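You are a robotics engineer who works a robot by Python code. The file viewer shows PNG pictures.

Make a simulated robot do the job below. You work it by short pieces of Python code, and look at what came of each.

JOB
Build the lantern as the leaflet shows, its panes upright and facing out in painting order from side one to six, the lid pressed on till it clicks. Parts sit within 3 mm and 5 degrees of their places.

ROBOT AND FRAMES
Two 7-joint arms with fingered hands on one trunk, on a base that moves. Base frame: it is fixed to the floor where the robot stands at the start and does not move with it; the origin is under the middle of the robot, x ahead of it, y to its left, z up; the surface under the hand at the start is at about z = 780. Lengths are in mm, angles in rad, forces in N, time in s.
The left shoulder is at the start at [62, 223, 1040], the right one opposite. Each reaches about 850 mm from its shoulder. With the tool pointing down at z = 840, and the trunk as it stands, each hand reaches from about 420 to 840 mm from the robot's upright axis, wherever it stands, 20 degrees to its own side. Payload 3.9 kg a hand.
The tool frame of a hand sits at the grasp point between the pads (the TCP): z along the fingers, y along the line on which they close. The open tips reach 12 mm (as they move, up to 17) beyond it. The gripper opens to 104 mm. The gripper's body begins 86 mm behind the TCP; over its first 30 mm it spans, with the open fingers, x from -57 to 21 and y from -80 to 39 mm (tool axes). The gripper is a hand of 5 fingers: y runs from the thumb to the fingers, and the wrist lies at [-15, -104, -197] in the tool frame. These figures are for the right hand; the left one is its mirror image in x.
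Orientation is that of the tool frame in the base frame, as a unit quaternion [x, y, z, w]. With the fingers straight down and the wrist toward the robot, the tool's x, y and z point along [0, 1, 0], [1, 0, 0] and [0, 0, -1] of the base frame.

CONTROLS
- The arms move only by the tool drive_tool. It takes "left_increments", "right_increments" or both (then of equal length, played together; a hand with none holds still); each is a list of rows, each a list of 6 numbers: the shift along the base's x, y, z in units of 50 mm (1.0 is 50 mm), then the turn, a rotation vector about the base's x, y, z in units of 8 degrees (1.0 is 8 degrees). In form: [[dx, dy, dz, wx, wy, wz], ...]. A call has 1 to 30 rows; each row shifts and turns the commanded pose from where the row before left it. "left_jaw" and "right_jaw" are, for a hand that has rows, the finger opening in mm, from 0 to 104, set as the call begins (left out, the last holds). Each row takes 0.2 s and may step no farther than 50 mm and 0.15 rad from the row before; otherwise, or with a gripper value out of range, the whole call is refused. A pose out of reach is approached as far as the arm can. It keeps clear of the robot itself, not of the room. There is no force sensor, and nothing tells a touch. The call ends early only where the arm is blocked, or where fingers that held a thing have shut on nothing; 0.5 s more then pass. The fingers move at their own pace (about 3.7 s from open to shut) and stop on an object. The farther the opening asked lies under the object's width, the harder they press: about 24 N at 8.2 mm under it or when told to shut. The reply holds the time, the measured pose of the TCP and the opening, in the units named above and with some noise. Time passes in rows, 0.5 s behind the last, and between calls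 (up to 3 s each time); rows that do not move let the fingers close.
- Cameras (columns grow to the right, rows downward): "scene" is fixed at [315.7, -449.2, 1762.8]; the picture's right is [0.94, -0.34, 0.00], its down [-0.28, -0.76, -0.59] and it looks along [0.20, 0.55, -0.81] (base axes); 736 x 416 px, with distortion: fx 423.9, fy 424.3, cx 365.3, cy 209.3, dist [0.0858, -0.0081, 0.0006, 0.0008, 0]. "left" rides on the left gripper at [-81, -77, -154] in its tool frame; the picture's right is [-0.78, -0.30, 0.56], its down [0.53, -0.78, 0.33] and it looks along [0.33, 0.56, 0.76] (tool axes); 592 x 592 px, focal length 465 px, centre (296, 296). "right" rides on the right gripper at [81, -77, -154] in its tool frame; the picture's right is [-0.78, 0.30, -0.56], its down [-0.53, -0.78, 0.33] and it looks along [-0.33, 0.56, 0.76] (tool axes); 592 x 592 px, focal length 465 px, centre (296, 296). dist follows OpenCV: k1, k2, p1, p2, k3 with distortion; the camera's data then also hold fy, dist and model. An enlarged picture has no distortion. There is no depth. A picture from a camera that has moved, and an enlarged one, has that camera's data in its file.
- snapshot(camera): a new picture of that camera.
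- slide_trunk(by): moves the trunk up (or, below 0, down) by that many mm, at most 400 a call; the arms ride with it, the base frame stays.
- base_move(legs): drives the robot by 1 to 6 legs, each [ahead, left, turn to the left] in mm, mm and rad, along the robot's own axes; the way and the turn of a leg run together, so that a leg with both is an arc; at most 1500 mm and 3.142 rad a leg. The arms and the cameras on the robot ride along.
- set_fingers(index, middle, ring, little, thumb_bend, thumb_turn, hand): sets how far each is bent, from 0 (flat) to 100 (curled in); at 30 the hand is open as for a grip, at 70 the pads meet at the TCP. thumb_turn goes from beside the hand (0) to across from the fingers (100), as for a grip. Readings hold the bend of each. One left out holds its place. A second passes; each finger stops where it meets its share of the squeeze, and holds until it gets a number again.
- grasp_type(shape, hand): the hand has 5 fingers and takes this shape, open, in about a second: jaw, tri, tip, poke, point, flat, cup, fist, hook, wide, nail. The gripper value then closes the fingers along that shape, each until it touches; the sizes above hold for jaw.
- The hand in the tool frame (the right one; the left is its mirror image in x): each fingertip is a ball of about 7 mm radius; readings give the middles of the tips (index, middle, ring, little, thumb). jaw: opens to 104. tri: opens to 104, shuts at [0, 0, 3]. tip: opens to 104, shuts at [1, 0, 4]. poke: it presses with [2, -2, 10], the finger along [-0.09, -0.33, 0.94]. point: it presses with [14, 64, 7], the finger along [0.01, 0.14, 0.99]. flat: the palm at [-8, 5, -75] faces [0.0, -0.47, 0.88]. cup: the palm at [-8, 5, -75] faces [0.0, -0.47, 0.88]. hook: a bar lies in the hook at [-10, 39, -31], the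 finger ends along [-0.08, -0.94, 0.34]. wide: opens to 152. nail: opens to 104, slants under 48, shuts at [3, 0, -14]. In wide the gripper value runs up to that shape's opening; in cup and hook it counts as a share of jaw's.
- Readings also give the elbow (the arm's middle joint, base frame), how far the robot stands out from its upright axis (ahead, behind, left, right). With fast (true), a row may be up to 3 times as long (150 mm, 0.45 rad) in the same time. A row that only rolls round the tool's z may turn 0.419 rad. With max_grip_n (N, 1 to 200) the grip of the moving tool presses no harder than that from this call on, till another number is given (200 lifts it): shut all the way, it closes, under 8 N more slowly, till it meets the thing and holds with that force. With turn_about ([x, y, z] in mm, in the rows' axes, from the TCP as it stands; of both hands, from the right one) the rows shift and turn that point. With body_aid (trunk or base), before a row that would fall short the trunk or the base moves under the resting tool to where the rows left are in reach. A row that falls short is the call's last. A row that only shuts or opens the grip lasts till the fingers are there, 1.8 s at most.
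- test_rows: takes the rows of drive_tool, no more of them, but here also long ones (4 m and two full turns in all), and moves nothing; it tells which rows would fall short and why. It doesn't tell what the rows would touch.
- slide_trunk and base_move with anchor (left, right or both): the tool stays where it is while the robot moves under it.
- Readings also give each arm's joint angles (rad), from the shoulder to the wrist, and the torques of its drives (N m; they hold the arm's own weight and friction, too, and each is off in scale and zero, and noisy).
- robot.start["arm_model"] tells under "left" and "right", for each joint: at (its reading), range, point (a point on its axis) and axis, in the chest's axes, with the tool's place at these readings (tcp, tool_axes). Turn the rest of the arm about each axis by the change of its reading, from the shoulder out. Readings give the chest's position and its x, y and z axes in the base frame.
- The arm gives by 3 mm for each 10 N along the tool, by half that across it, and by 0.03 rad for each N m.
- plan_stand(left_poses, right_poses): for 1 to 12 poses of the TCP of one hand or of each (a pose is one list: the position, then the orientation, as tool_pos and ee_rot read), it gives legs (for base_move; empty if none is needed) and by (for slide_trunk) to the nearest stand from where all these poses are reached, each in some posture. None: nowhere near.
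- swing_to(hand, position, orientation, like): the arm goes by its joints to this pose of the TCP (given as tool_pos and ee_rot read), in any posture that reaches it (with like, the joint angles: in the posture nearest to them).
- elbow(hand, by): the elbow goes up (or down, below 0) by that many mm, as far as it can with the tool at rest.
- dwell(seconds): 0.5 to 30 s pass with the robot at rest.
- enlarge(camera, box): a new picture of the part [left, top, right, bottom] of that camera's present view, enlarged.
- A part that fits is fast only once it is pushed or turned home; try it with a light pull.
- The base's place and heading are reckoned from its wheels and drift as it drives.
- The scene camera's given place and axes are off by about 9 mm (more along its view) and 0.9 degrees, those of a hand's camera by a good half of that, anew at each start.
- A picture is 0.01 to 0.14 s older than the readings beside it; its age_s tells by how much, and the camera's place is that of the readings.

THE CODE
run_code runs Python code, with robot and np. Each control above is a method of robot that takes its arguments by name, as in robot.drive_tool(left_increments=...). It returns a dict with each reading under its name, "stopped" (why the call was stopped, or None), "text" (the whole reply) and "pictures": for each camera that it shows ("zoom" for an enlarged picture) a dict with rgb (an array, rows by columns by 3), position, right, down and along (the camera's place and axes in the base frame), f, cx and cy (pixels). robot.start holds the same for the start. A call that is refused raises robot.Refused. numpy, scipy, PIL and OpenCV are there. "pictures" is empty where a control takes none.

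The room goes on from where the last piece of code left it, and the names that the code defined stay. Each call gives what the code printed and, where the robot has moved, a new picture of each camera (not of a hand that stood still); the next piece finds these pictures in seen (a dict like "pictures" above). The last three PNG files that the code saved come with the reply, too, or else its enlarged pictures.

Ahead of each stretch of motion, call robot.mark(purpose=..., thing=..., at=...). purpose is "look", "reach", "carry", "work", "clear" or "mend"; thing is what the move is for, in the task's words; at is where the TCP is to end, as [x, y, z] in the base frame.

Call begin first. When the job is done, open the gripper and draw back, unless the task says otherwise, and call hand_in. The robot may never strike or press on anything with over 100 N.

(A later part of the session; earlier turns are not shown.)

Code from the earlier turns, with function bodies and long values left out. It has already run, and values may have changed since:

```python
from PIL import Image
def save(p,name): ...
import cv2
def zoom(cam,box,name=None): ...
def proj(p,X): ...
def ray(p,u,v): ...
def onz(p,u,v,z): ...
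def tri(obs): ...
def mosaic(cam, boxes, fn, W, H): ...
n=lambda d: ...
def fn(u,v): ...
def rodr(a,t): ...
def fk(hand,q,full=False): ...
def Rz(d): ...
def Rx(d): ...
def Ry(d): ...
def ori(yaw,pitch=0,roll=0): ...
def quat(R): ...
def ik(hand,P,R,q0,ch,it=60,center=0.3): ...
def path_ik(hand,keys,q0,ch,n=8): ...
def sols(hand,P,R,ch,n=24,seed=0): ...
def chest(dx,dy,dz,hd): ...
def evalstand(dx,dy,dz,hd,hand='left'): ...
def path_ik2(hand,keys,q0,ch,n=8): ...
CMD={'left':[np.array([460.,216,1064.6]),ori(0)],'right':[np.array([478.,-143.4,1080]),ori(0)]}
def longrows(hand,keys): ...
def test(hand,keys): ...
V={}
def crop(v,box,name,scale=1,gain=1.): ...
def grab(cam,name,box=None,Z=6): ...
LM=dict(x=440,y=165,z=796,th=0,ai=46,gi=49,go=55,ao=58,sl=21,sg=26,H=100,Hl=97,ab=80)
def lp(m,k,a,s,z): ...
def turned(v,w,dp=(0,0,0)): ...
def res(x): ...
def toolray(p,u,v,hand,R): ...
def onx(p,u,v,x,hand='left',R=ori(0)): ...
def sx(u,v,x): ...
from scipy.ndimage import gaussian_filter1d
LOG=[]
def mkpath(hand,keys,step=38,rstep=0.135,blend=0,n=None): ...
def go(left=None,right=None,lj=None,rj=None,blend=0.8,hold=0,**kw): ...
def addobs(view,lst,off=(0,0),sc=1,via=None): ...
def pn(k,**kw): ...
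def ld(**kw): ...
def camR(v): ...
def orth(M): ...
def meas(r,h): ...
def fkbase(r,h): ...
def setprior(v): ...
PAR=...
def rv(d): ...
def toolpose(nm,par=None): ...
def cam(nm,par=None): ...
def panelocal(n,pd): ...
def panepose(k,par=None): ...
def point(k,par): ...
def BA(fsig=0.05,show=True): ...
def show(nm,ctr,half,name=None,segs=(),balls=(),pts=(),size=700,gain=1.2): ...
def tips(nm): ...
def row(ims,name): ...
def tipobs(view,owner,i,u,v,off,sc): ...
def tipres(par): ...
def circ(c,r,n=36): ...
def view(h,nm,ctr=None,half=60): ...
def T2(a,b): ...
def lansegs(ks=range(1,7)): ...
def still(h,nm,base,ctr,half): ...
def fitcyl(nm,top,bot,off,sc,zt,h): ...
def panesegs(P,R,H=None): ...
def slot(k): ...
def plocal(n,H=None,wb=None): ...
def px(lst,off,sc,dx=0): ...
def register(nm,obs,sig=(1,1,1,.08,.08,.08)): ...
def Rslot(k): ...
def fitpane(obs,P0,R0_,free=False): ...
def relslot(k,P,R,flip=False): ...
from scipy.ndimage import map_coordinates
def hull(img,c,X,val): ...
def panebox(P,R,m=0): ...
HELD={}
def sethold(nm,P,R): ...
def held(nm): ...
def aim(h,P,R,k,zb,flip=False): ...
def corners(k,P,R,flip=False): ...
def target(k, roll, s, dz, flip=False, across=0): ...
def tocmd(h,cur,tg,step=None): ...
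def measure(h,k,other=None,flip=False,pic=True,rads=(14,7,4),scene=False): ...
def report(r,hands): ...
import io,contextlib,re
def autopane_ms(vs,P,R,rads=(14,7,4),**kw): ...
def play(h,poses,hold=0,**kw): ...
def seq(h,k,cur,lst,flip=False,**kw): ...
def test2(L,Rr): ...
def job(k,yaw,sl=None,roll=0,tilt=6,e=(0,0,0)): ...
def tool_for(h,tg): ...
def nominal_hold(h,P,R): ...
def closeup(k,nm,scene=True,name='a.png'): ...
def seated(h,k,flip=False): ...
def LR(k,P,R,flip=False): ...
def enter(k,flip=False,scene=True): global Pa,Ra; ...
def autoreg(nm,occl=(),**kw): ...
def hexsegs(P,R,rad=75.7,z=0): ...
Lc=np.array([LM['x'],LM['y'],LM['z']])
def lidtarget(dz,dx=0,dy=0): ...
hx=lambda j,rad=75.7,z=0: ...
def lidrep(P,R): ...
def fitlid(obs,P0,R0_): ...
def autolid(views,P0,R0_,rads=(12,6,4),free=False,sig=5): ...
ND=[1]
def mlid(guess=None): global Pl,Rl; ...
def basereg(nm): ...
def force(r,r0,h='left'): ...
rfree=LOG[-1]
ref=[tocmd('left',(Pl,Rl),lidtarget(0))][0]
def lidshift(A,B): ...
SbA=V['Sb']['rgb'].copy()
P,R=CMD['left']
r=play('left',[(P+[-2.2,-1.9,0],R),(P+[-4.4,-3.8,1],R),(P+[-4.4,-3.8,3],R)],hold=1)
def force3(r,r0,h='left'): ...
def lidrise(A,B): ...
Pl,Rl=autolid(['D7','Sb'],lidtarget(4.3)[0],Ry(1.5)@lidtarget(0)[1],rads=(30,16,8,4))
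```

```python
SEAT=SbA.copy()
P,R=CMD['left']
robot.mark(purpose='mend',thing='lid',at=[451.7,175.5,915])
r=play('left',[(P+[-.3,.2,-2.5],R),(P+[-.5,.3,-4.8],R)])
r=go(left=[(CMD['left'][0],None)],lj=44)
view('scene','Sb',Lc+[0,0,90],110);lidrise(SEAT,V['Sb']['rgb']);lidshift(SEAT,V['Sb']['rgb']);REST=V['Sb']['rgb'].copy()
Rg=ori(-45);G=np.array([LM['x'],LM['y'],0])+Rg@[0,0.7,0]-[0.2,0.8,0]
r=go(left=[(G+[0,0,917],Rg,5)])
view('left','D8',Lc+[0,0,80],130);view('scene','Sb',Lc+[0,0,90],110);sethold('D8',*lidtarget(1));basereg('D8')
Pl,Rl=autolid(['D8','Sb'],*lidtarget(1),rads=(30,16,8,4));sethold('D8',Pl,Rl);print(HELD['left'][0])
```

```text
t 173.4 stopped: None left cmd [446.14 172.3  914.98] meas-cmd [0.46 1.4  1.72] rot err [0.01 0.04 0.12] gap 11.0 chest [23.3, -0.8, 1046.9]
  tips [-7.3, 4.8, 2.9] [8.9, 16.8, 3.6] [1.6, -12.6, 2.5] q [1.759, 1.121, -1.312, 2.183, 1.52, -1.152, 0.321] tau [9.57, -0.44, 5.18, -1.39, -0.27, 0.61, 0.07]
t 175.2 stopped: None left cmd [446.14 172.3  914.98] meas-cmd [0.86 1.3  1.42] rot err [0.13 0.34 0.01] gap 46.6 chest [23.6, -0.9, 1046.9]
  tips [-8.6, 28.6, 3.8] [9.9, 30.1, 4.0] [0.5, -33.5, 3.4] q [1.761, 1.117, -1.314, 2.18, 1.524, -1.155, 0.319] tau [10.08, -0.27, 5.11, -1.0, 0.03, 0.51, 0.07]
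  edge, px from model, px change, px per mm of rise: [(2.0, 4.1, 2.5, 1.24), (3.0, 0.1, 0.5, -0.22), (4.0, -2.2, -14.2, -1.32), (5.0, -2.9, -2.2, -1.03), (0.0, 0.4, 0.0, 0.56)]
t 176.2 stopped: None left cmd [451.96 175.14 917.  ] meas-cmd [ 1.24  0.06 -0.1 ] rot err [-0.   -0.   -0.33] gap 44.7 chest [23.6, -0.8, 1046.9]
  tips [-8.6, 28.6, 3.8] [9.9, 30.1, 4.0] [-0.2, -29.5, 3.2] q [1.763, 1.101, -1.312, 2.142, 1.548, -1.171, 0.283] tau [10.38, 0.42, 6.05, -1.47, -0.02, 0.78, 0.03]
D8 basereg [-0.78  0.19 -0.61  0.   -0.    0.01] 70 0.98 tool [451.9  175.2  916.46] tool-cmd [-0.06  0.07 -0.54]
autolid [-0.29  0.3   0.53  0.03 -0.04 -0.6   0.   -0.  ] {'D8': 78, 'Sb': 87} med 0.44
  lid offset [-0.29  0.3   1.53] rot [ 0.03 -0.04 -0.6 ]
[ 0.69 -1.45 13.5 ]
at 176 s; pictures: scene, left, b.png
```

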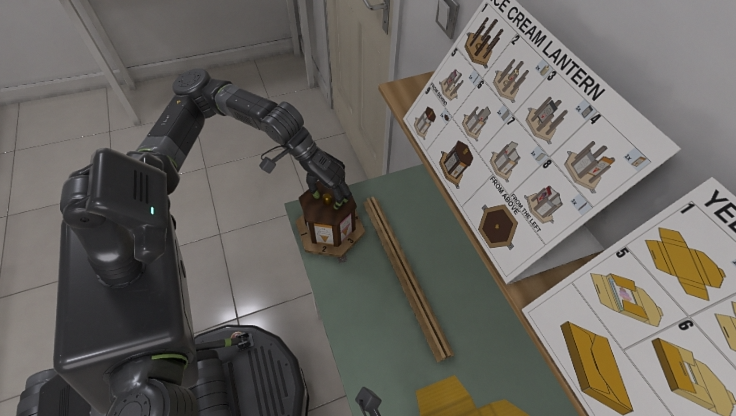

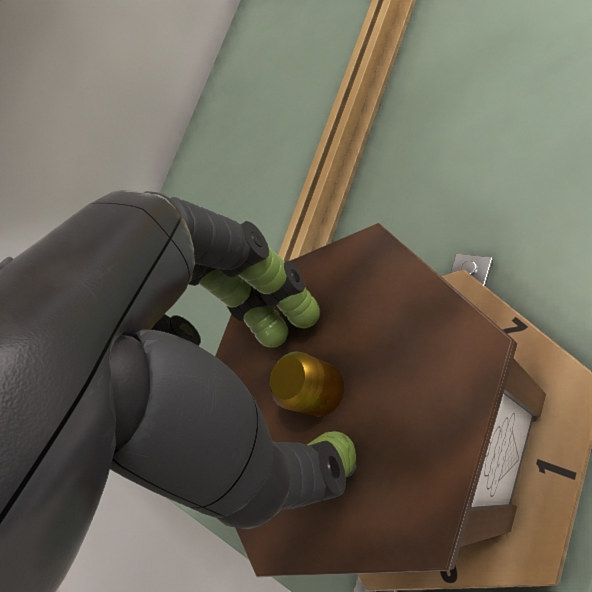

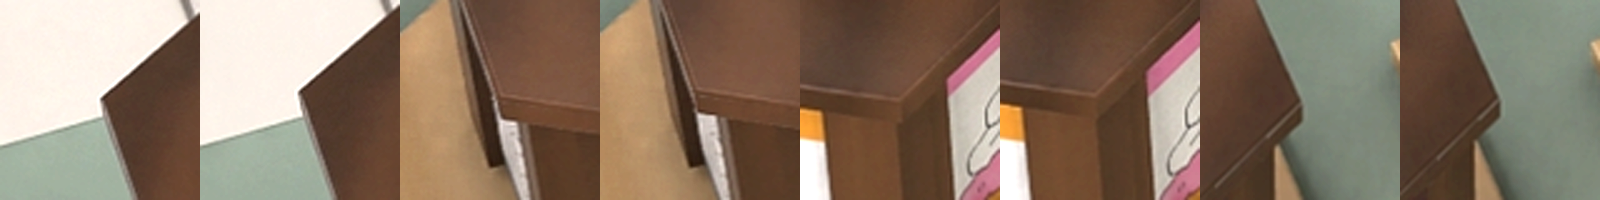

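```python
def refit(nm,img):
    V['Sx']=dict(V['Sb'],rgb=img)
    V[nm]['P0']=fkbase(V[nm]['r'],'left')[0]+FKOFF
    sethold(nm,*lidtarget(0.5));PAR['v'+nm]=np.zeros(6);sethold(nm,*lidtarget(0.5));basereg(nm)
    return autolid([nm,'Sx'],*lidtarget(0.5),rads=(30,16,8,4,4))
FKOFF=np.mean([toolpose(n)[0]-fkbase(V[n]['r'],'left')[0] for n in('D2','D3','D7','D8')],0);print(FKOFF,[toolpose(n)[0]-fkbase(V[n]['r'],'left')[0] for n in('D2','D3','D7','D8')])
refit('D5',SEAT);refit('D6',SEAT);refit('D8',REST)
X=lp(LM,6,'ao','c',95);X2=lp(LM,1,'ao','c',95)
with contextlib.redirect_stdout(io.StringIO()):
    row([show(n,X_,18,segs=hexsegs(*lidtarget(0),z=-6)+lansegs([6,1])[1:2]+lansegs([1])[1:2],size=420,gain=1.6) for X_ in(X,X2) for n in('D6','D8')],'a.png')
```

```text
[ 1.16  0.89 -3.05] [array([ 1.03,  0.66, -3.05]), array([ 1.13,  1.  , -2.88]), array([ 1.24,  0.64, -2.74]), array([ 1.24,  1.25, -3.54])]
D5 basereg [ 0.15 -0.74 -0.04 -0.   -0.01  0.  ] 64 1.26 tool [447.09 173.39 913.93] tool-cmd [-4.87 -1.74 -3.07]
autolid [ 0.01 -0.01  0.1   0.08  0.18 -0.21 -0.   -0.  ] {'D5': 80, 'Sx': 85} med 0.43
  lid offset [ 0.01 -0.01  0.6 ] rot [ 0.08  0.18 -0.21]
D6 basereg [-0.31  1.14 -0.03  0.01 -0.   -0.  ] 63 1.05 tool [446.88 173.31 914.3 ] tool-cmd [-5.08 -1.82 -2.7 ]
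autolid [-0.06 -0.02 -0.45 -0.04  0.09 -0.27 -0.   -0.  ] {'D6': 80, 'Sx': 86} med 0.55
  lid offset [-0.06 -0.02  0.05] rot [-0.04  0.09 -0.27]
D8 basereg [ 0.06  0.35 -0.52  0.01 -0.01  0.01] 70 0.87 tool [451.88 175.2  916.42] tool-cmd [-0.08  0.06 -0.58]
autolid [-0.32  0.31  1.    0.02 -0.05 -0.57 -0.   -0.  ] {'D8': 78, 'Sx': 83} med 0.42
  lid offset [-0.32  0.31  1.5 ] rot [ 0.02 -0.05 -0.57]
at 176 s; pictures: a.png
```

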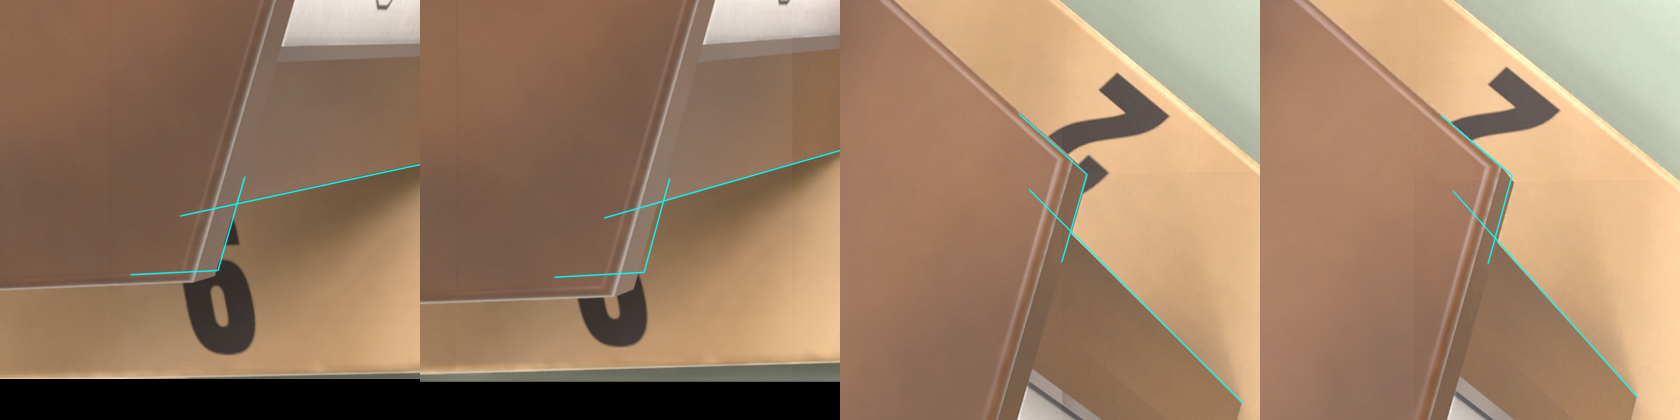

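```python
rfree=LOG[-1];P,R=CMD['left']
robot.mark(purpose='work',thing='lid, pressed on till it clicks',at=[452,175,911])
r=play('left',[(np.r_[P[:2],z],R) for z in(914,910,905,900.5,897)],hold=1);print(force3(r,rfree))
view('scene','Sb',Lc+[0,0,90],110);lidrise(SEAT,V['Sb']['rgb']);lidshift(SEAT,V['Sb']['rgb'])
```

```text
t 177.9 stopped: None left cmd [451.96 175.14 897.  ] meas-cmd [ 0.24 -0.84 18.7 ] rot err [-0.02 -0.26 -0.08] gap 44.4 chest [19.8, -1.6, 1046.8]
  tips [-7.9, 29.3, 3.0] [8.5, 26.8, 3.0] [-0.1, -30.0, 1.5] q [1.747, 1.101, -1.311, 2.138, 1.534, -1.162, 0.281] tau [-1.66, -0.22, -5.97, 0.46, 0.32, -1.97, -0.34]
[  1.9   -2.43 -32.82]
  edge, px from model, px change, px per mm of rise: [(2.0, 3.9, 2.3, 1.24), (3.0, -0.1, 0.3, -0.22), (4.0, 12.0, 0.0, -1.32), (5.0, -2.6, -1.9, -1.03), (0.0, 0.7, 0.3, 0.56)]
at 178 s; pictures: scene, b.png
```

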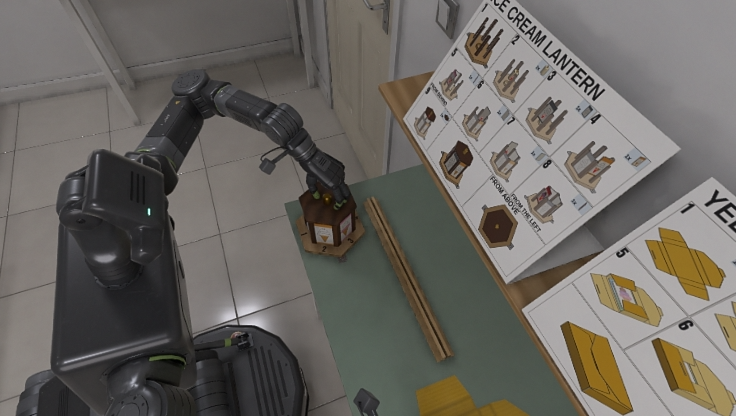

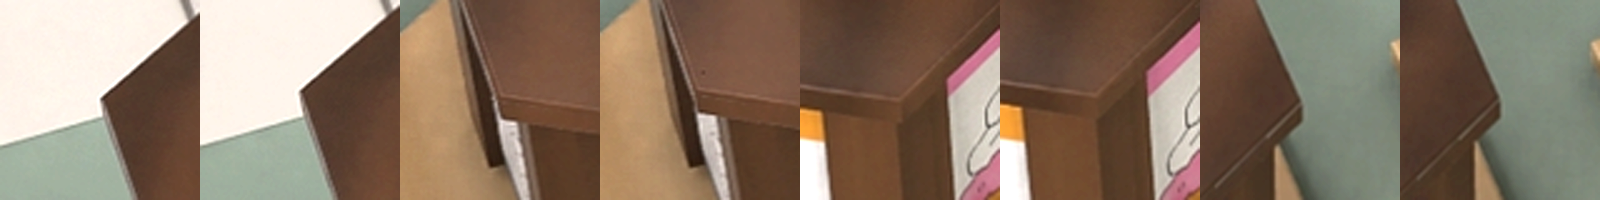

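```python
robot.mark(purpose='mend',thing='lid, lifted clear to set it on afresh',at=[451.5,175.8,938])
G=np.array([451.6,175.9,0])
r=play('left',[(G+[0,0,z],R) for z in(903,911,916)])
r=go(left=[(CMD['left'][0],None)],lj=0,max_grip_n=9,hold=2)
r=play('left',[(G+[0,0,z],R) for z in(919,925,933,939)]);
HELD['left']=(np.array([0,-0.7,13.5]),HELD['left'][1])
def mlid(guess=None):
    global Pl,Rl
    ND[0]+=1;nm='D%d'%(ND[0]+10);view('left',nm,Lc+[0,0,80],130);view('scene','Sb',Lc+[0,0,90],110)
    V[nm]['P0']=fkbase(V[nm]['r'],'left')[0]+FKOFF;basereg(nm)
    print(' if not slipped:');lidrep(*held(nm))
    Pl,Rl=autolid([nm,'Sb'],*(guess or held(nm)),rads=(45,30,16,8,4));sethold(nm,Pl,Rl);print('  in hand',HELD['left'][0])
    with contextlib.redirect_stdout(io.StringIO()):
        row([show(nm,(2400,2400),1150,segs=hexsegs(Pl,Rl),size=600),show('Sb',Lc+[0,0,100],95,segs=hexsegs(Pl,Rl),size=600,gain=1.7)],'a.png')
mlid()
```

```text
t 179.1 stopped: None left cmd [451.6 175.9 916. ] meas-cmd [0.3 1.  0. ] rot err [ 0.06  0.15 -0.23] gap 44.0 chest [24.0, -0.1, 1046.9]
  tips [-8.1, 29.4, 3.4] [8.9, 28.3, 2.5] [-0.2, -29.1, 1.4] q [1.78, 1.11, -1.33, 2.145, 1.555, -1.164, 0.281] tau [11.12, 0.05, 5.55, -1.1, -0.03, 0.78, 0.14]
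t 181.8 stopped: None left cmd [451.6 175.9 916. ] meas-cmd [ 0.6  0.5 -0.1] rot err [ 0.06  0.15 -0.23] gap 13.9 chest [23.9, -0.3, 1047.1]
  tips [-8.3, 13.0, 4.2] [9.0, 12.9, 4.1] [-0.1, -16.7, 2.8] q [1.778, 1.108, -1.33, 2.145, 1.553, -1.162, 0.281] tau [10.38, 0.66, 5.6, -1.19, -0.18, 0.47, 0.04]
t 183.6 stopped: stopped in row 4 (left hand): the held thing left the tool; the commanded pose is now the measured one left cmd [451.6 175.9 939. ] meas-cmd [ 1.2 -0.2  1.8] rot err [ 0.06  0.15 -0.23] gap 0.1 chest [23.9, -0.1, 1047.1]
  tips [-8.7, 4.3, 4.1] [7.9, 5.3, 4.5] [0.1, -8.1, 2.5] q [1.819, 1.093, -1.297, 2.121, 1.602, -1.213, 0.279] tau [10.68, -0.19, 5.68, -1.51, -0.12, 0.72, 0.09]
D17 basereg [ 0.05 -1.06 -0.94 -0.01 -0.01  0.  ] 76 1.4 tool [451.79 175.96 939.33] tool-cmd [0.19 0.06 0.33]
 if not slipped:
  lid offset [-0.38  0.05 24.4 ] rot [0.03 0.05 0.1 ]
autolid [ -1.2   -0.74 -15.18   1.53 -10.41  -1.87  -0.    -0.  ] {'D17': 37, 'Sb': 65} med 1.53
  lid offset [-1.59 -0.69  9.22] rot [  1.55 -10.36  -1.76]
  in hand [-1.38 -1.   28.68]
at 184 s; pictures: scene, left, a.png
```

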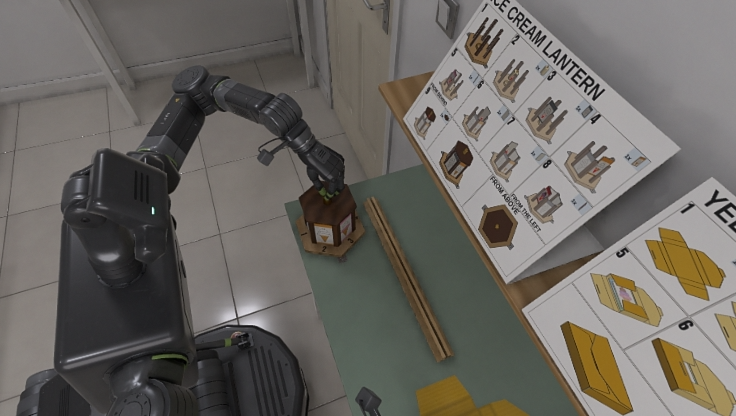

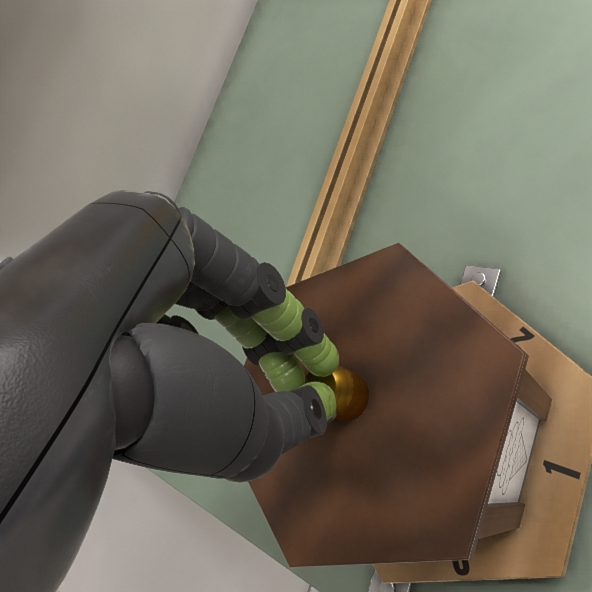

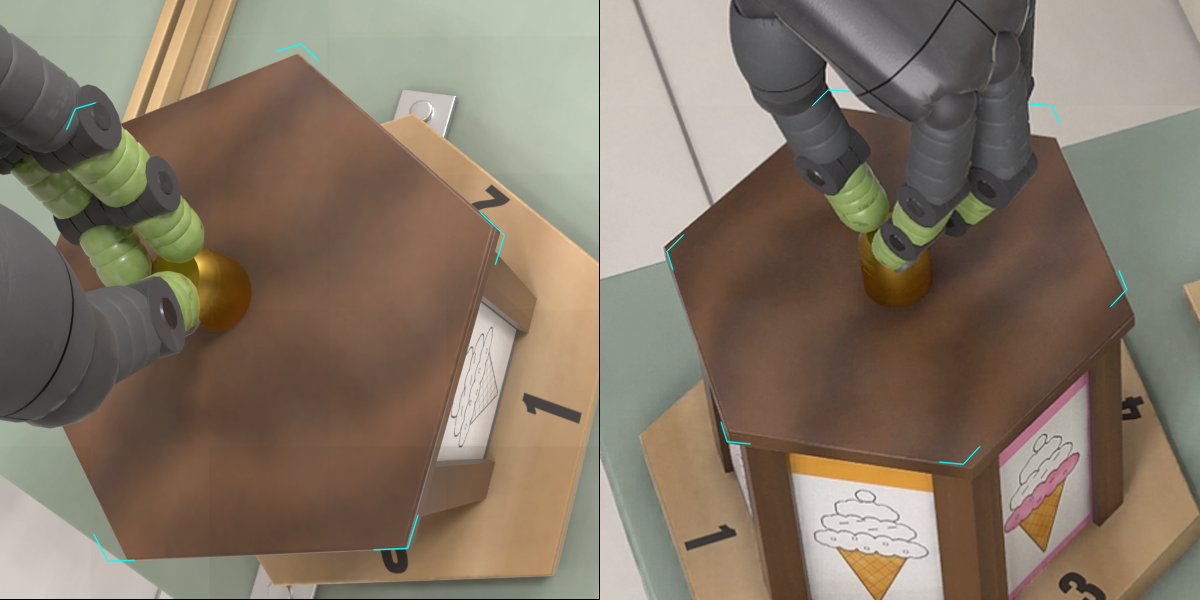

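```python
NOW=V['Sb']['rgb'].copy()
lidrise(SEAT,NOW);lidrise(REST,NOW);lidshift(REST,NOW)
Pl,Rl=refit('D17',NOW)
print(LOG[-1]['text'][:900])
print('lid weight from torques: before lift',force3(LOG[-2],LOG[-1]))
for i,r_ in enumerate(LOG):
    if r_['time']>159: print(r_['time'],r_['left_joint torques'],r_['left_joint angles'])
```

```text
edge, px from model, px change, px per mm of rise: [(2.0, 4.0, 2.4, 1.24), (3.0, -0.1, 0.3, -0.22), (4.0, 12.0, 0.0, -1.32), (5.0, -2.6, -1.9, -1.03), (0.0, 0.8, 0.4, 0.56)]
  edge, px from model, px change, px per mm of rise: [(2.0, 4.0, -0.1, 1.24), (3.0, -0.1, -0.2, -0.22), (4.0, 12.0, 14.2, -1.32), (5.0, -2.6, 0.3, -1.03), (0.0, 0.8, 0.4, 0.56)]
D17 basereg [ 0.05 -1.06 -0.94 -0.01 -0.01  0.  ] 76 1.4 tool [451.79 175.96 939.33] tool-cmd [0.19 0.06 0.33]
autolid [-0.18  0.24  1.38  0.07  0.15 -0.5   0.    0.  ] {'D17': 84, 'Sx': 90} med 0.41
  lid offset [-0.18  0.24  1.88] rot [ 0.07  0.15 -0.5 ]
time: 183.6
left_tool_pos: [452.8, 175.7, 940.8]
left_ee_rot: [0.925, 0.381, -0.001, -0.001]
left_finger_gap: 0.1
left_shape: tri
left_bend: [70.0, 71.0, 95.0, 96.0, 69.0, 100.0]
left_fingertips: [[-8.7, 4.3, 4.1], [7.9, 5.3, 4.5], [24.1, -7.6, -55.4], [35.7, -8.3, -61.0], [0.1, -8.1, 2.5]]
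left_joint angles: [1.819, 1.093, -1.297, 2.121, 1.602, -1.213, 0.279]
left_joint torques: [10.68, -0.19, 5.68, -1.51, -0.12, 0.72, 0.09]
left_elbow: [230.6, 506.7, 1058.4]
right_tool_pos: [451.3, -419.9, 963.3]
right_ee_rot: [0.708, 0.706, -0.001, -0.001]
right_finger_gap: 17.8
right_shape: tri
right_bend: [63.0, 63.0, 95.0, 97.0, 63.0, 100.0]
right_fingertips: [[8.9, 16.2, 4.0], [-8.6, 16.6, 3.9], [-24.7, -6.8, -54.8], [-37.2, -8.2, -61.6], [0.4, -17.3, 2.1]]
right_joint angles: [1.977, 1.543, -1.384, 2.002, -1.682, 1.363, -2.672]
right_joint torques: [7.06, -2.38, 7.26, -0.33, -0.22, -0.51, 0.01]
r
lid weight from torques: before lift [-0.71  1.24  0.04]
159.5 [14.34, -0.69, 6.27, -0.25, -0.66, 0.3, 0.09] [1.688, 0.372, -1.621, 2.021, 0.874, -1.295, 1.264]
161.8 [14.51, -0.42, 6.18, 0.15, -0.6, 0.21, 0.05] [1.688, 0.372, -1.62, 2.021, 0.874, -1.295, 1.264]
165.3 [11.46, -0.43, 6.09, -1.74, -0.22, 0.78, 0.12] [1.787, 1.093, -1.276, 2.126, 1.585, -1.215, 0.283]
166.4 [11.04, 0.08, 6.38, -1.69, -0.06, 0.9, 0.05] [1.791, 1.112, -1.325, 2.14, 1.559, -1.171, 0.353]
167.5 [10.83, 0.24, 6.31, -1.08, -0.13, 0.92, 0.09] [1.773, 1.119, -1.321, 2.145, 1.56, -1.15, 0.276]
168.9 [6.09, -0.27, 1.6, -1.39, -0.17, -0.06, -0.03] [1.761, 1.121, -1.325, 2.164, 1.522, -1.14, 0.3]
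169.9 [2.93, 0.3, -1.89, -3.4, -1.62, -1.08, -0.34] [1.756, 1.119, -1.326, 2.168, 1.518, -1.138, 0.304]
171.2 [13.15, 1.88, 7.9, -4.83, -2.26, 0.91, -0.1] [1.759, 1.119, -1.318, 2.168, 1.536, -1.148, 0.3]
172.5 [11.31, -0.8, 6.02, -1.28, -0.43, 0.87, 0.08] [1.77, 1.114, -1.311, 2.175, 1.531, -1.161, 0.319]
173.4 [9.57, -0.44, 5.18, -1.39, -0.27, 0.61, 0.07] [1.759, 1.121, -1.312, 2.183, 1.52, -1.152, 0.321]
175.2 [10.08, -0.27, 5.11, -1.0, 0.03, 0.51, 0.07] [1.761, 1.117, -1.314, 2.18, 1.524, -1.155, 0.319]
176.2 [10.38, 0.42, 6.05, -1.47, -0.02, 0.78, 0.03] [1.763, 1.101, -1.312, 2.142, 1.548, -1.171, 0.283]
177.9 [-1.66, -0.22, -5.97, 0.46, 0.32, -1.97, -0.34] [1.747, 1.101, -1.311, 2.138, 1.534, -1.162, 0.281]
179.1 [11.12, 0.05, 5.55, -1.1, -0.03, 0.78, 0.14] [1.78, 1.11, -1.33, 2.145, 1.555, -1.164, 0.281]
181.8 [10.38, 0.66, 5.6, -1.19, -0.18, 0.47, 0.04] [1.778, 1.108, -1.33, 2.145, 1.553, -1.162, 0.281]
183.6 [10.68, -0.19, 5.68, -1.51, -0.12, 0.72, 0.09] [1.819, 1.093, -1.297, 2.121, 1.602, -1.213, 0.279]
at 184 s; pictures: b.png
```

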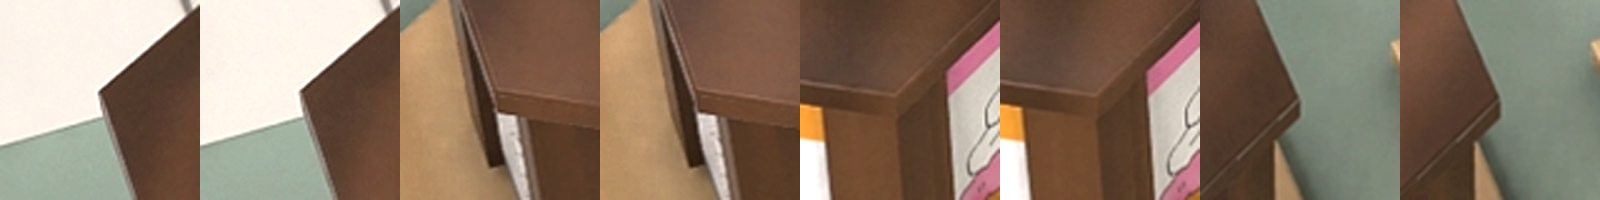

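```python
P1=cv2.warpAffine(SEAT,np.float32([[1,0,1.2],[0,1,-0.3]]),SEAT.shape[1::-1])
refit('D4',P1)
for n in('D4','D5','D6','D8','D17'):
    print(n,'tool z',toolpose(n)[0]);autolid([n],*lidtarget(1),rads=(30,16,8,4,4))
print([ (r_['time'],fkbase(r_,'left')[0]+FKOFF) for r_ in LOG[-11:]])
with contextlib.redirect_stdout(io.StringIO()):
    Image.fromarray(np.vstack([np.hstack([show(n,lidtarget(0)[0]+lidtarget(0)[1]@hx(j,75.65,-3),7,segs=hexsegs(*lidtarget(0),z=0),size=300,gain=1.6) for n in('D4','D5','D6','D8','D17')]) for j in(3,4,5)])).save('a.png')
```

```text
D4 basereg [ 0.77 -0.29  0.52 -0.   -0.01 -0.  ] 59 1.05 tool [450.23 175.76 914.22] tool-cmd [ -1.37  -0.14 -24.78]
autolid [ 0.34 -0.48  0.09 -0.04  0.11 -0.33 -0.   -0.  ] {'D4': 80, 'Sx': 85} med 0.75
  lid offset [ 0.34 -0.48  0.59] rot [-0.04  0.11 -0.33]
D4 tool z [450.23 175.76 914.22]
autolid [ 0.33 -0.49 -0.45  0.    0.14 -0.32  0.   -0.  ] {'D4': 79} med 0.22
  lid offset [ 0.33 -0.49  0.55] rot [ 0.    0.14 -0.32]
D5 tool z [447.09 173.39 913.93]
autolid [ 0.02 -0.02 -0.42  0.05  0.2  -0.25  0.   -0.  ] {'D5': 80} med 0.36
  lid offset [ 0.02 -0.02  0.58] rot [ 0.05  0.2  -0.25]
D6 tool z [446.88 173.31 914.3 ]
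autolid [-0.07 -0.03 -0.99 -0.    0.12 -0.27  0.   -0.  ] {'D6': 80} med 0.31
  lid offset [-0.07 -0.03  0.01] rot [-0.    0.12 -0.27]
D8 tool z [451.88 175.2  916.42]
autolid [-0.31  0.29  0.45  0.   -0.06 -0.63  0.   -0.  ] {'D8': 78} med 0.31
  lid offset [-0.31  0.29  1.45] rot [ 0.   -0.06 -0.63]
D17 tool z [451.79 175.96 939.33]
autolid [-0.17  0.25  0.85  0.03  0.15 -0.52 -0.    0.  ] {'D17': 84} med 0.18
  lid offset [-0.17  0.25  1.85] rot [ 0.03  0.15 -0.52]
[(168.9, array([449.46, 176.05, 913.7 ])), (169.9, array([446.94, 174.13, 913.97])), (171.2, array([447.18, 172.18, 914.34])), (172.5, array([446.68, 172.77, 919.86])), (173.4, array([445.66, 173.27, 916.12])), (175.2, array([445.69, 172.5 , 915.77])), (176.2, array([451.82, 174.84, 916.94])), (177.9, array([451.24, 174.88, 913.78])), (179.1, array([451.05, 177.57, 916.84])), (181.8, array([451.17, 176.47, 916.62])), (183.6, array([451.74, 177.02, 940.27]))]
at 184 s; pictures: a.png
```

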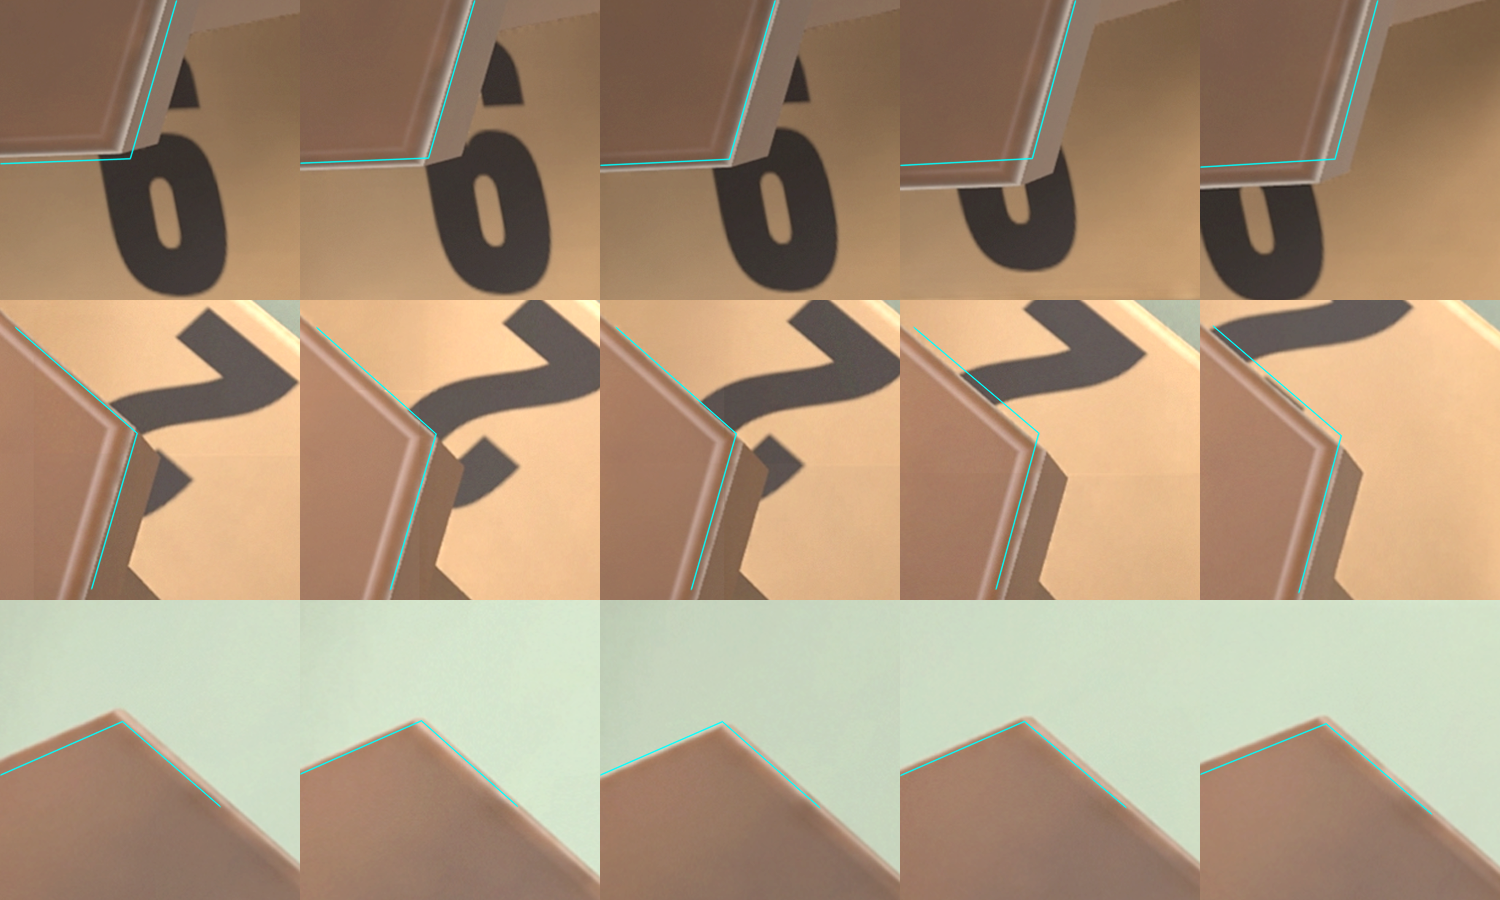

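```python
rfree=LOG[-1];P,R=CMD['left']
robot.mark(purpose='work',thing='lid, pressed on till it clicks',at=[452,176,936])
r=play('left',[(np.r_[P[:2],z],R) for z in(937,933,928,923,919)],hold=1,left_jaw=0,max_grip_n=22);print(force3(r,rfree),fkbase(r,'left')[0]+FKOFF)
view('scene','Sb',Lc+[0,0,100],110);lidrise(SEAT,V['Sb']['rgb']);lidshift(SEAT,V['Sb']['rgb'])
show('Sb',Lc+[0,0,125],55,'a.png',size=500,gain=1.7);
```

```text
t 184.1 stopped: stopped in row 1 (left hand): the held thing left the tool; the commanded pose is now the measured one left cmd [451.6 175.9 919. ] meas-cmd [ 1.3 -0.3 21.6] rot err [ 0.06  0.15 -0.23] gap 0.1 chest [23.9, -0.1, 1047.1]
  tips [-8.4, 1.7, 4.6] [8.5, 2.2, 3.3] [0.1, -4.1, 2.2] q [1.819, 1.093, -1.297, 2.121, 1.602, -1.213, 0.279] tau [10.16, -1.26, 5.26, -1.18, -0.18, 0.79, 0.12]
[ 0.81 -1.29 -1.76] [451.74 177.02 940.3 ]
  edge, px from model, px change, px per mm of rise: [(2.0, 3.9, 2.3, 1.24), (3.0, 0.0, 0.4, -0.22), (4.0, -2.2, -14.2, -1.32), (5.0, -2.6, -1.9, -1.03), (0.0, 0.7, 0.3, 0.56)]
Sb a.png off (1831, 1058) scale 1.9
at 184 s; pictures: scene, b.png, a.png
```

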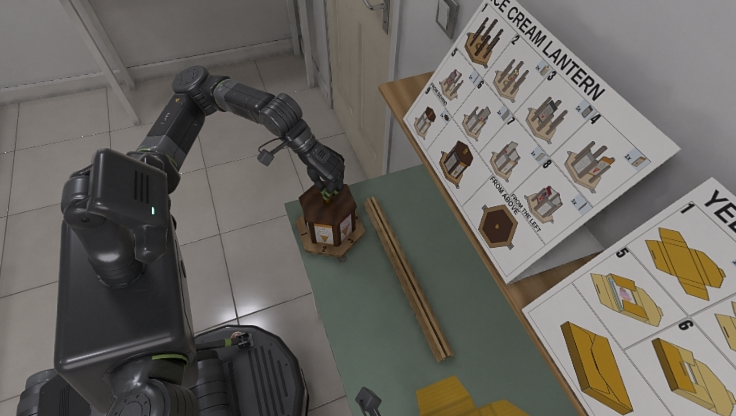

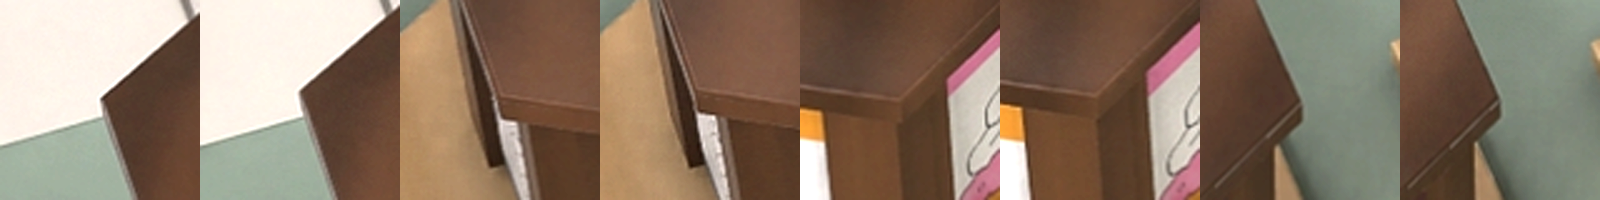

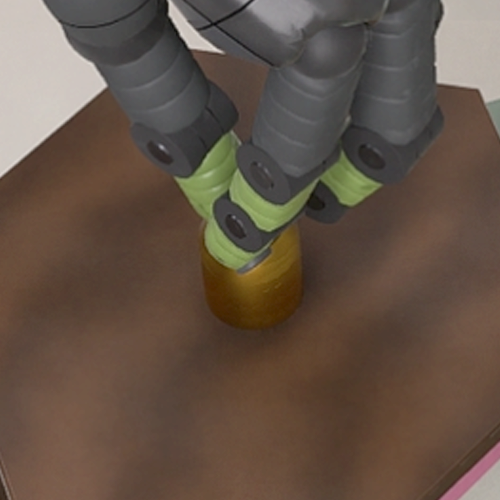

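```python
CMD['left'][0]=np.array([451.8,176.2,939.5])
import inspect
r=robot.snapshot(camera='left')
print(r['text'])
print(CMD)
```

```text
taken
{'left': [array([451.8, 176.2, 939.5]), array([[ 0.71,  0.71, -0.  ],
       [ 0.71, -0.71,  0.  ],
       [ 0.  , -0.  , -1.  ]])], 'right': [array([ 450., -420.,  960.]), array([[ 0.,  1.,  0.],
       [ 1.,  0.,  0.],
       [ 0.,  0., -1.]])]}
at 184 s; pictures: none, as the robot has not moved
```

```python
Image.fromarray(r['pictures']['left']['rgb']).save('a.png')
v=view('scene','Sb',Lc+[0,0,100],110); lidrise(SEAT,V['Sb']['rgb']); lidshift(SEAT,V['Sb']['rgb'])
show('Sb',Lc+[0,0,100],110,'c.png')
for k in LOG[-1]: 
    if k!='text': print(k,LOG[-1][k])
print(LOG[-1]['text'])
```

```text
edge, px from model, px change, px per mm of rise: [(2.0, 3.9, 2.3, 1.24), (3.0, 0.0, 0.4, -0.22), (4.0, -2.2, -14.2, -1.32), (5.0, -2.6, -1.9, -1.03), (0.0, 0.7, 0.3, 0.56)]
Sb c.png off (1708, 967) scale 1.35
stopped stopped in row 1 (left hand): the held thing left the tool; the commanded pose is now the measured one
time 184.1
left_tool_pos [452.9, 175.6, 940.6]
left_ee_rot [0.925, 0.381, -0.001, -0.001]
left_finger_gap 0.1
left_shape tri
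left_bend [71.0, 71.0, 96.0, 97.0, 70.0, 100.0]
left_fingertips [[-8.4, 1.7, 4.6], [8.5, 2.2, 3.3], [25.0, -6.6, -57.3], [36.4, -8.2, -63.6], [0.1, -4.1, 2.2]]
left_joint angles [1.819, 1.093, -1.297, 2.121, 1.602, -1.213, 0.279]
left_joint torques [10.16, -1.26, 5.26, -1.18, -0.18, 0.79, 0.12]
left_elbow [230.6, 506.7, 1058.4]
right_tool_pos [451.3, -419.8, 963.4]
right_ee_rot [0.708, 0.706, -0.001, -0.001]
right_finger_gap 17.8
right_shape tri
right_bend [63.0, 63.0, 95.0, 97.0, 63.0, 100.0]
right_fingertips [[8.9, 16.2, 4.0], [-8.6, 16.6, 3.9], [-24.7, -6.8, -54.8], [-37.2, -8.2, -61.6], [0.4, -17.3, 2.1]]
right_joint angles [1.977, 1.543, -1.384, 2.002, -1.682, 1.363, -2.672]
right_joint torques [6.87, -2.18, 7.49, -0.08, -0.18, -0.46, -0.04]
right_elbow [88.8, -549.4, 1047.0]
left joints allow a turn about the tool's z of [3.142, -2.967]
trunk travel left (down, up) [-165.0, 227.0]
robot x, y, heading [0.6, -2.8, 0.001]
stands out [513.0, 428.0, 575.0, 615.0]
chest position [23.9, -0.1, 1047.1]
chest axes [[0.9831, 0.0001, -0.1829], [0.0, 1.0, 0.0006], [0.1829, -0.0006, 0.9831]]
stopped in row 1 (left hand) the held thing left the tool; the commanded pose is now the measured one
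time: 184.1
left_tool_pos: [452.9, 175.6, 940.6]
left_ee_rot: [0.925, 0.381, -0.001, -0.001]
left_finger_gap: 0.1
left_shape: tri
left_bend: [71.0, 71.0, 96.0, 97.0, 70.0, 100.0]
left_fingertips: [[-8.4, 1.7, 4.6], [8.5, 2.2, 3.3], [25.0, -6.6, -57.3], [36.4, -8.2, -63.6], [0.1, -4.1, 2.2]]
left_joint angles: [1.819, 1.093, -1.297, 2.121, 1.602, -1.213, 0.279]
left_joint torques: [10.16, -1.26, 5.26, -1.18, -0.18, 0.79, 0.12]
left_elbow: [230.6, 506.7, 1058.4]
right_tool_pos: [451.3, -419.8, 963.4]
right_ee_rot: [0.708, 0.706, -0.001, -0.001]
right_finger_gap: 17.8
right_shape: tri
right_bend: [63.0, 63.0, 95.0, 97.0, 63.0, 100.0]
right_fingertips: [[8.9, 16.2, 4.0], [-8.6, 16.6, 3.9], [-24.7, -6.8, -54.8], [-37.2, -8.2, -61.6], [0.4, -17.3, 2.1]]
right_joint angles: [1.977, 1.543, -1.384, 2.002, -1.682, 1.363, -2.672]
right_joint torques: [6.87, -2.18, 7.49, -0.08, -0.18, -0.46, -0.04]
right_elbow: [88.8, -549.4, 1047.0]
left joints allow a turn about the tool's z of: [3.142, -2.967]
trunk travel left (down, up): [-165.0, 227.0]
robot x, y, heading: [0.6, -2.8, 0.001]
stands out: [513.0, 428.0, 575.0, 615.0]
chest position: [23.9, -0.1, 1047.1]
chest axes: [[0.9831, 0.0001, -0.1829], [0.0, 1.0, 0.0006], [0.1829, -0.0006, 0.9831]]
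stopped in row 1 (left hand): the held thing left the tool; the commanded pose is now the measured one
at 184 s; pictures: a.png, b.png, c.png
```

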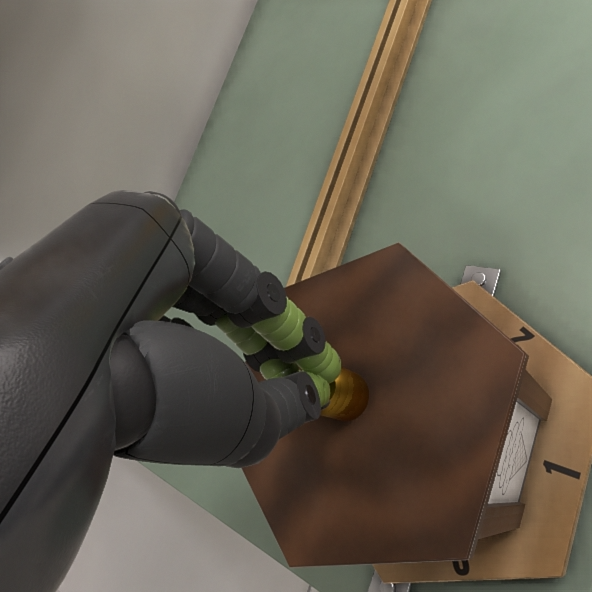

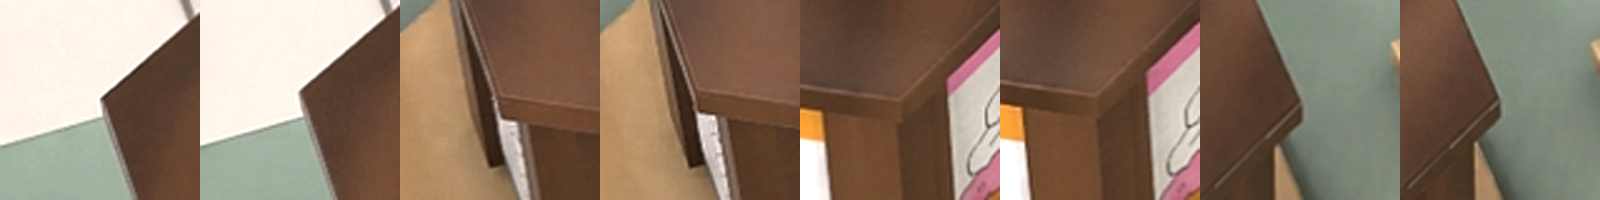

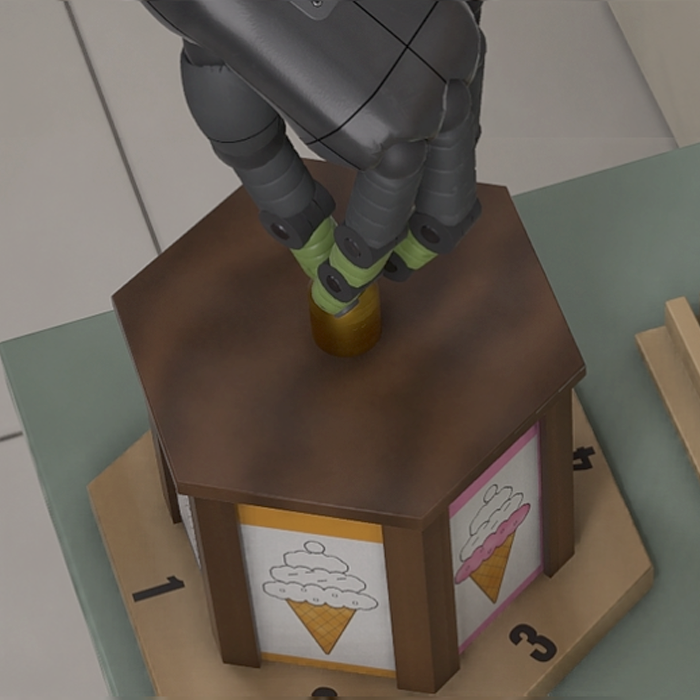

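```python
rfree=LOG[-1]
print('true tcp',fkbase(rfree,'left')[0]+FKOFF)
robot.mark(purpose='work',thing='lid',at=[451.8,176.2,926])
Rl0=CMD['left'][1]
r=play('left',[(np.array([451.8,176.2,z]),Rl0) for z in (937,934,931,928,926)],hold=1)
print(r['stopped'],r['left_fingertips'],r['left_bend'])
print('true tcp',fkbase(r,'left')[0]+FKOFF,'F',force3(r,rfree))
v=view('scene','Sb',Lc+[0,0,100],110); lidrise(SEAT,V['Sb']['rgb']); lidshift(SEAT,V['Sb']['rgb'])
show('Sb',Lc+[0,0,100],110,'c.png')
```

```text
true tcp [451.74 177.02 940.3 ]
t 185.5 stopped: None left cmd [451.8 176.2 926. ] meas-cmd [ 0.  -0.5 12.7] rot err [-0.14 -0.55 -0.23] gap 0.1 chest [21.8, -0.4, 1045.9]
  tips [-8.4, 2.7, 4.5] [9.0, 0.6, 3.5] [-1.0, -0.6, 0.8] q [1.806, 1.096, -1.295, 2.126, 1.59, -1.201, 0.279] tau [2.15, -2.76, -1.84, 0.42, 0.17, -0.53, 0.06]
None [[-8.4, 2.7, 4.5], [9.0, 0.6, 3.5], [25.0, -4.5, -65.7], [37.5, -5.0, -70.0], [-1.0, -0.6, 0.8]] [71.0, 72.0, 100.0, 100.0, 74.0, 100.0]
true tcp [450.75 176.17 937.05] F [  1.85  -3.87 -20.46]
  edge, px from model, px change, px per mm of rise: [(2.0, 3.9, 2.3, 1.24), (3.0, 0.0, 0.4, -0.22), (4.0, -2.2, -14.2, -1.32), (5.0, -2.6, -1.9, -1.03), (0.0, 0.7, 0.3, 0.56)]
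Sb c.png off (1708, 967) scale 1.35
at 185 s; pictures: scene, b.png, c.png
```

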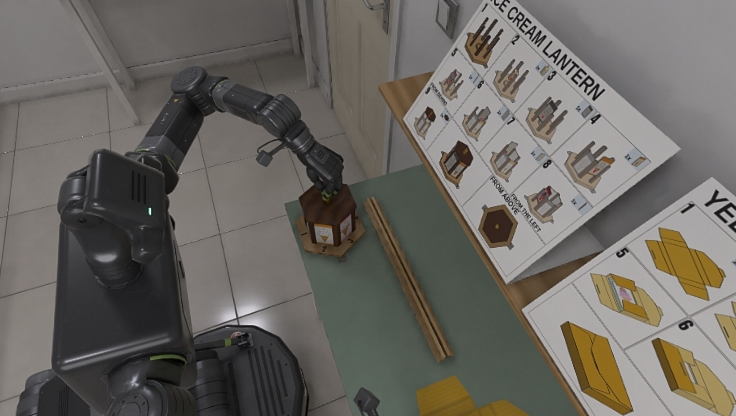

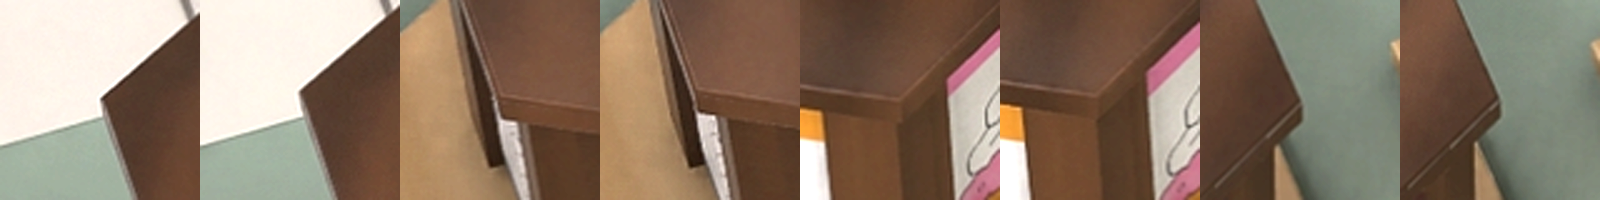

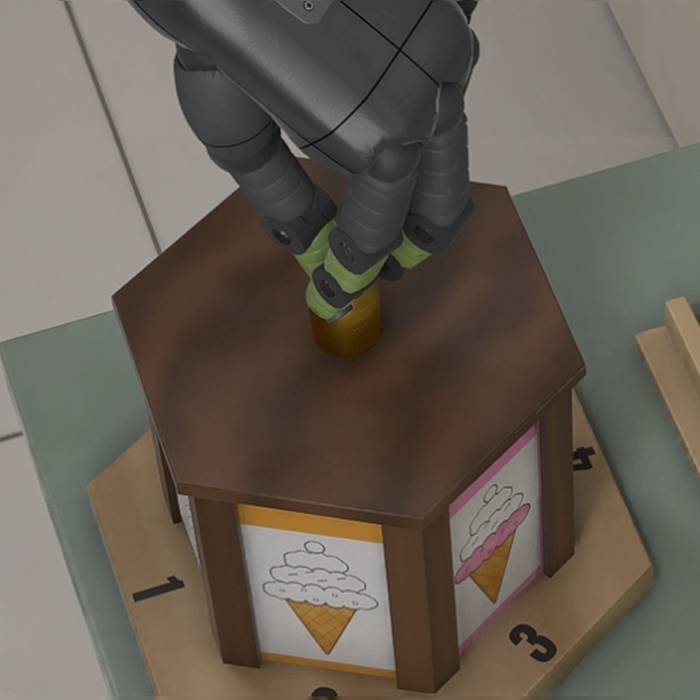

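```python
robot.mark(purpose='work',thing='lid',at=[451.8,176.2,913])
r=play('left',[(np.array([451.8,176.2,z]),Rl0) for z in (923,920,917,915,913)],hold=1)
print(r['stopped'],r['left_fingertips'],r['left_bend'])
print('true tcp',fkbase(r,'left')[0]+FKOFF,'F',force3(r,rfree))
v=view('scene','Sb',Lc+[0,0,100],110); lidrise(SEAT,V['Sb']['rgb']); lidshift(SEAT,V['Sb']['rgb'])
show('Sb',Lc+[0,0,100],110,'c.png')
```

```text
t 186.7 stopped: None left cmd [451.8 176.2 913. ] meas-cmd [-0.3 -0.2 25.5] rot err [-0.43 -1.05 -0.23] gap 0.1 chest [18.1, -1.0, 1046.1]
  tips [-9.5, 1.5, 3.6] [9.0, 0.6, 3.5] [-1.0, -0.6, 0.8] q [1.796, 1.1, -1.292, 2.124, 1.581, -1.189, 0.272] tau [-5.89, -3.46, -9.37, 0.5, -0.03, -2.0, -0.25]
None [[-9.5, 1.5, 3.6], [9.0, 0.6, 3.5], [25.0, -4.5, -65.7], [37.5, -5.0, -70.0], [-1.0, -0.6, 0.8]] [71.0, 72.0, 100.0, 100.0, 75.0, 100.0]
true tcp [450.23 176.54 937.18] F [  6.82  -6.12 -41.93]
  edge, px from model, px change, px per mm of rise: [(2.0, 3.9, 2.3, 1.24), (3.0, 0.0, 0.4, -0.22), (4.0, -2.2, -14.2, -1.32), (5.0, -2.6, -1.9, -1.03), (0.0, 0.7, 0.3, 0.56)]
Sb c.png off (1708, 967) scale 1.35
at 187 s; pictures: scene, b.png, c.png
```

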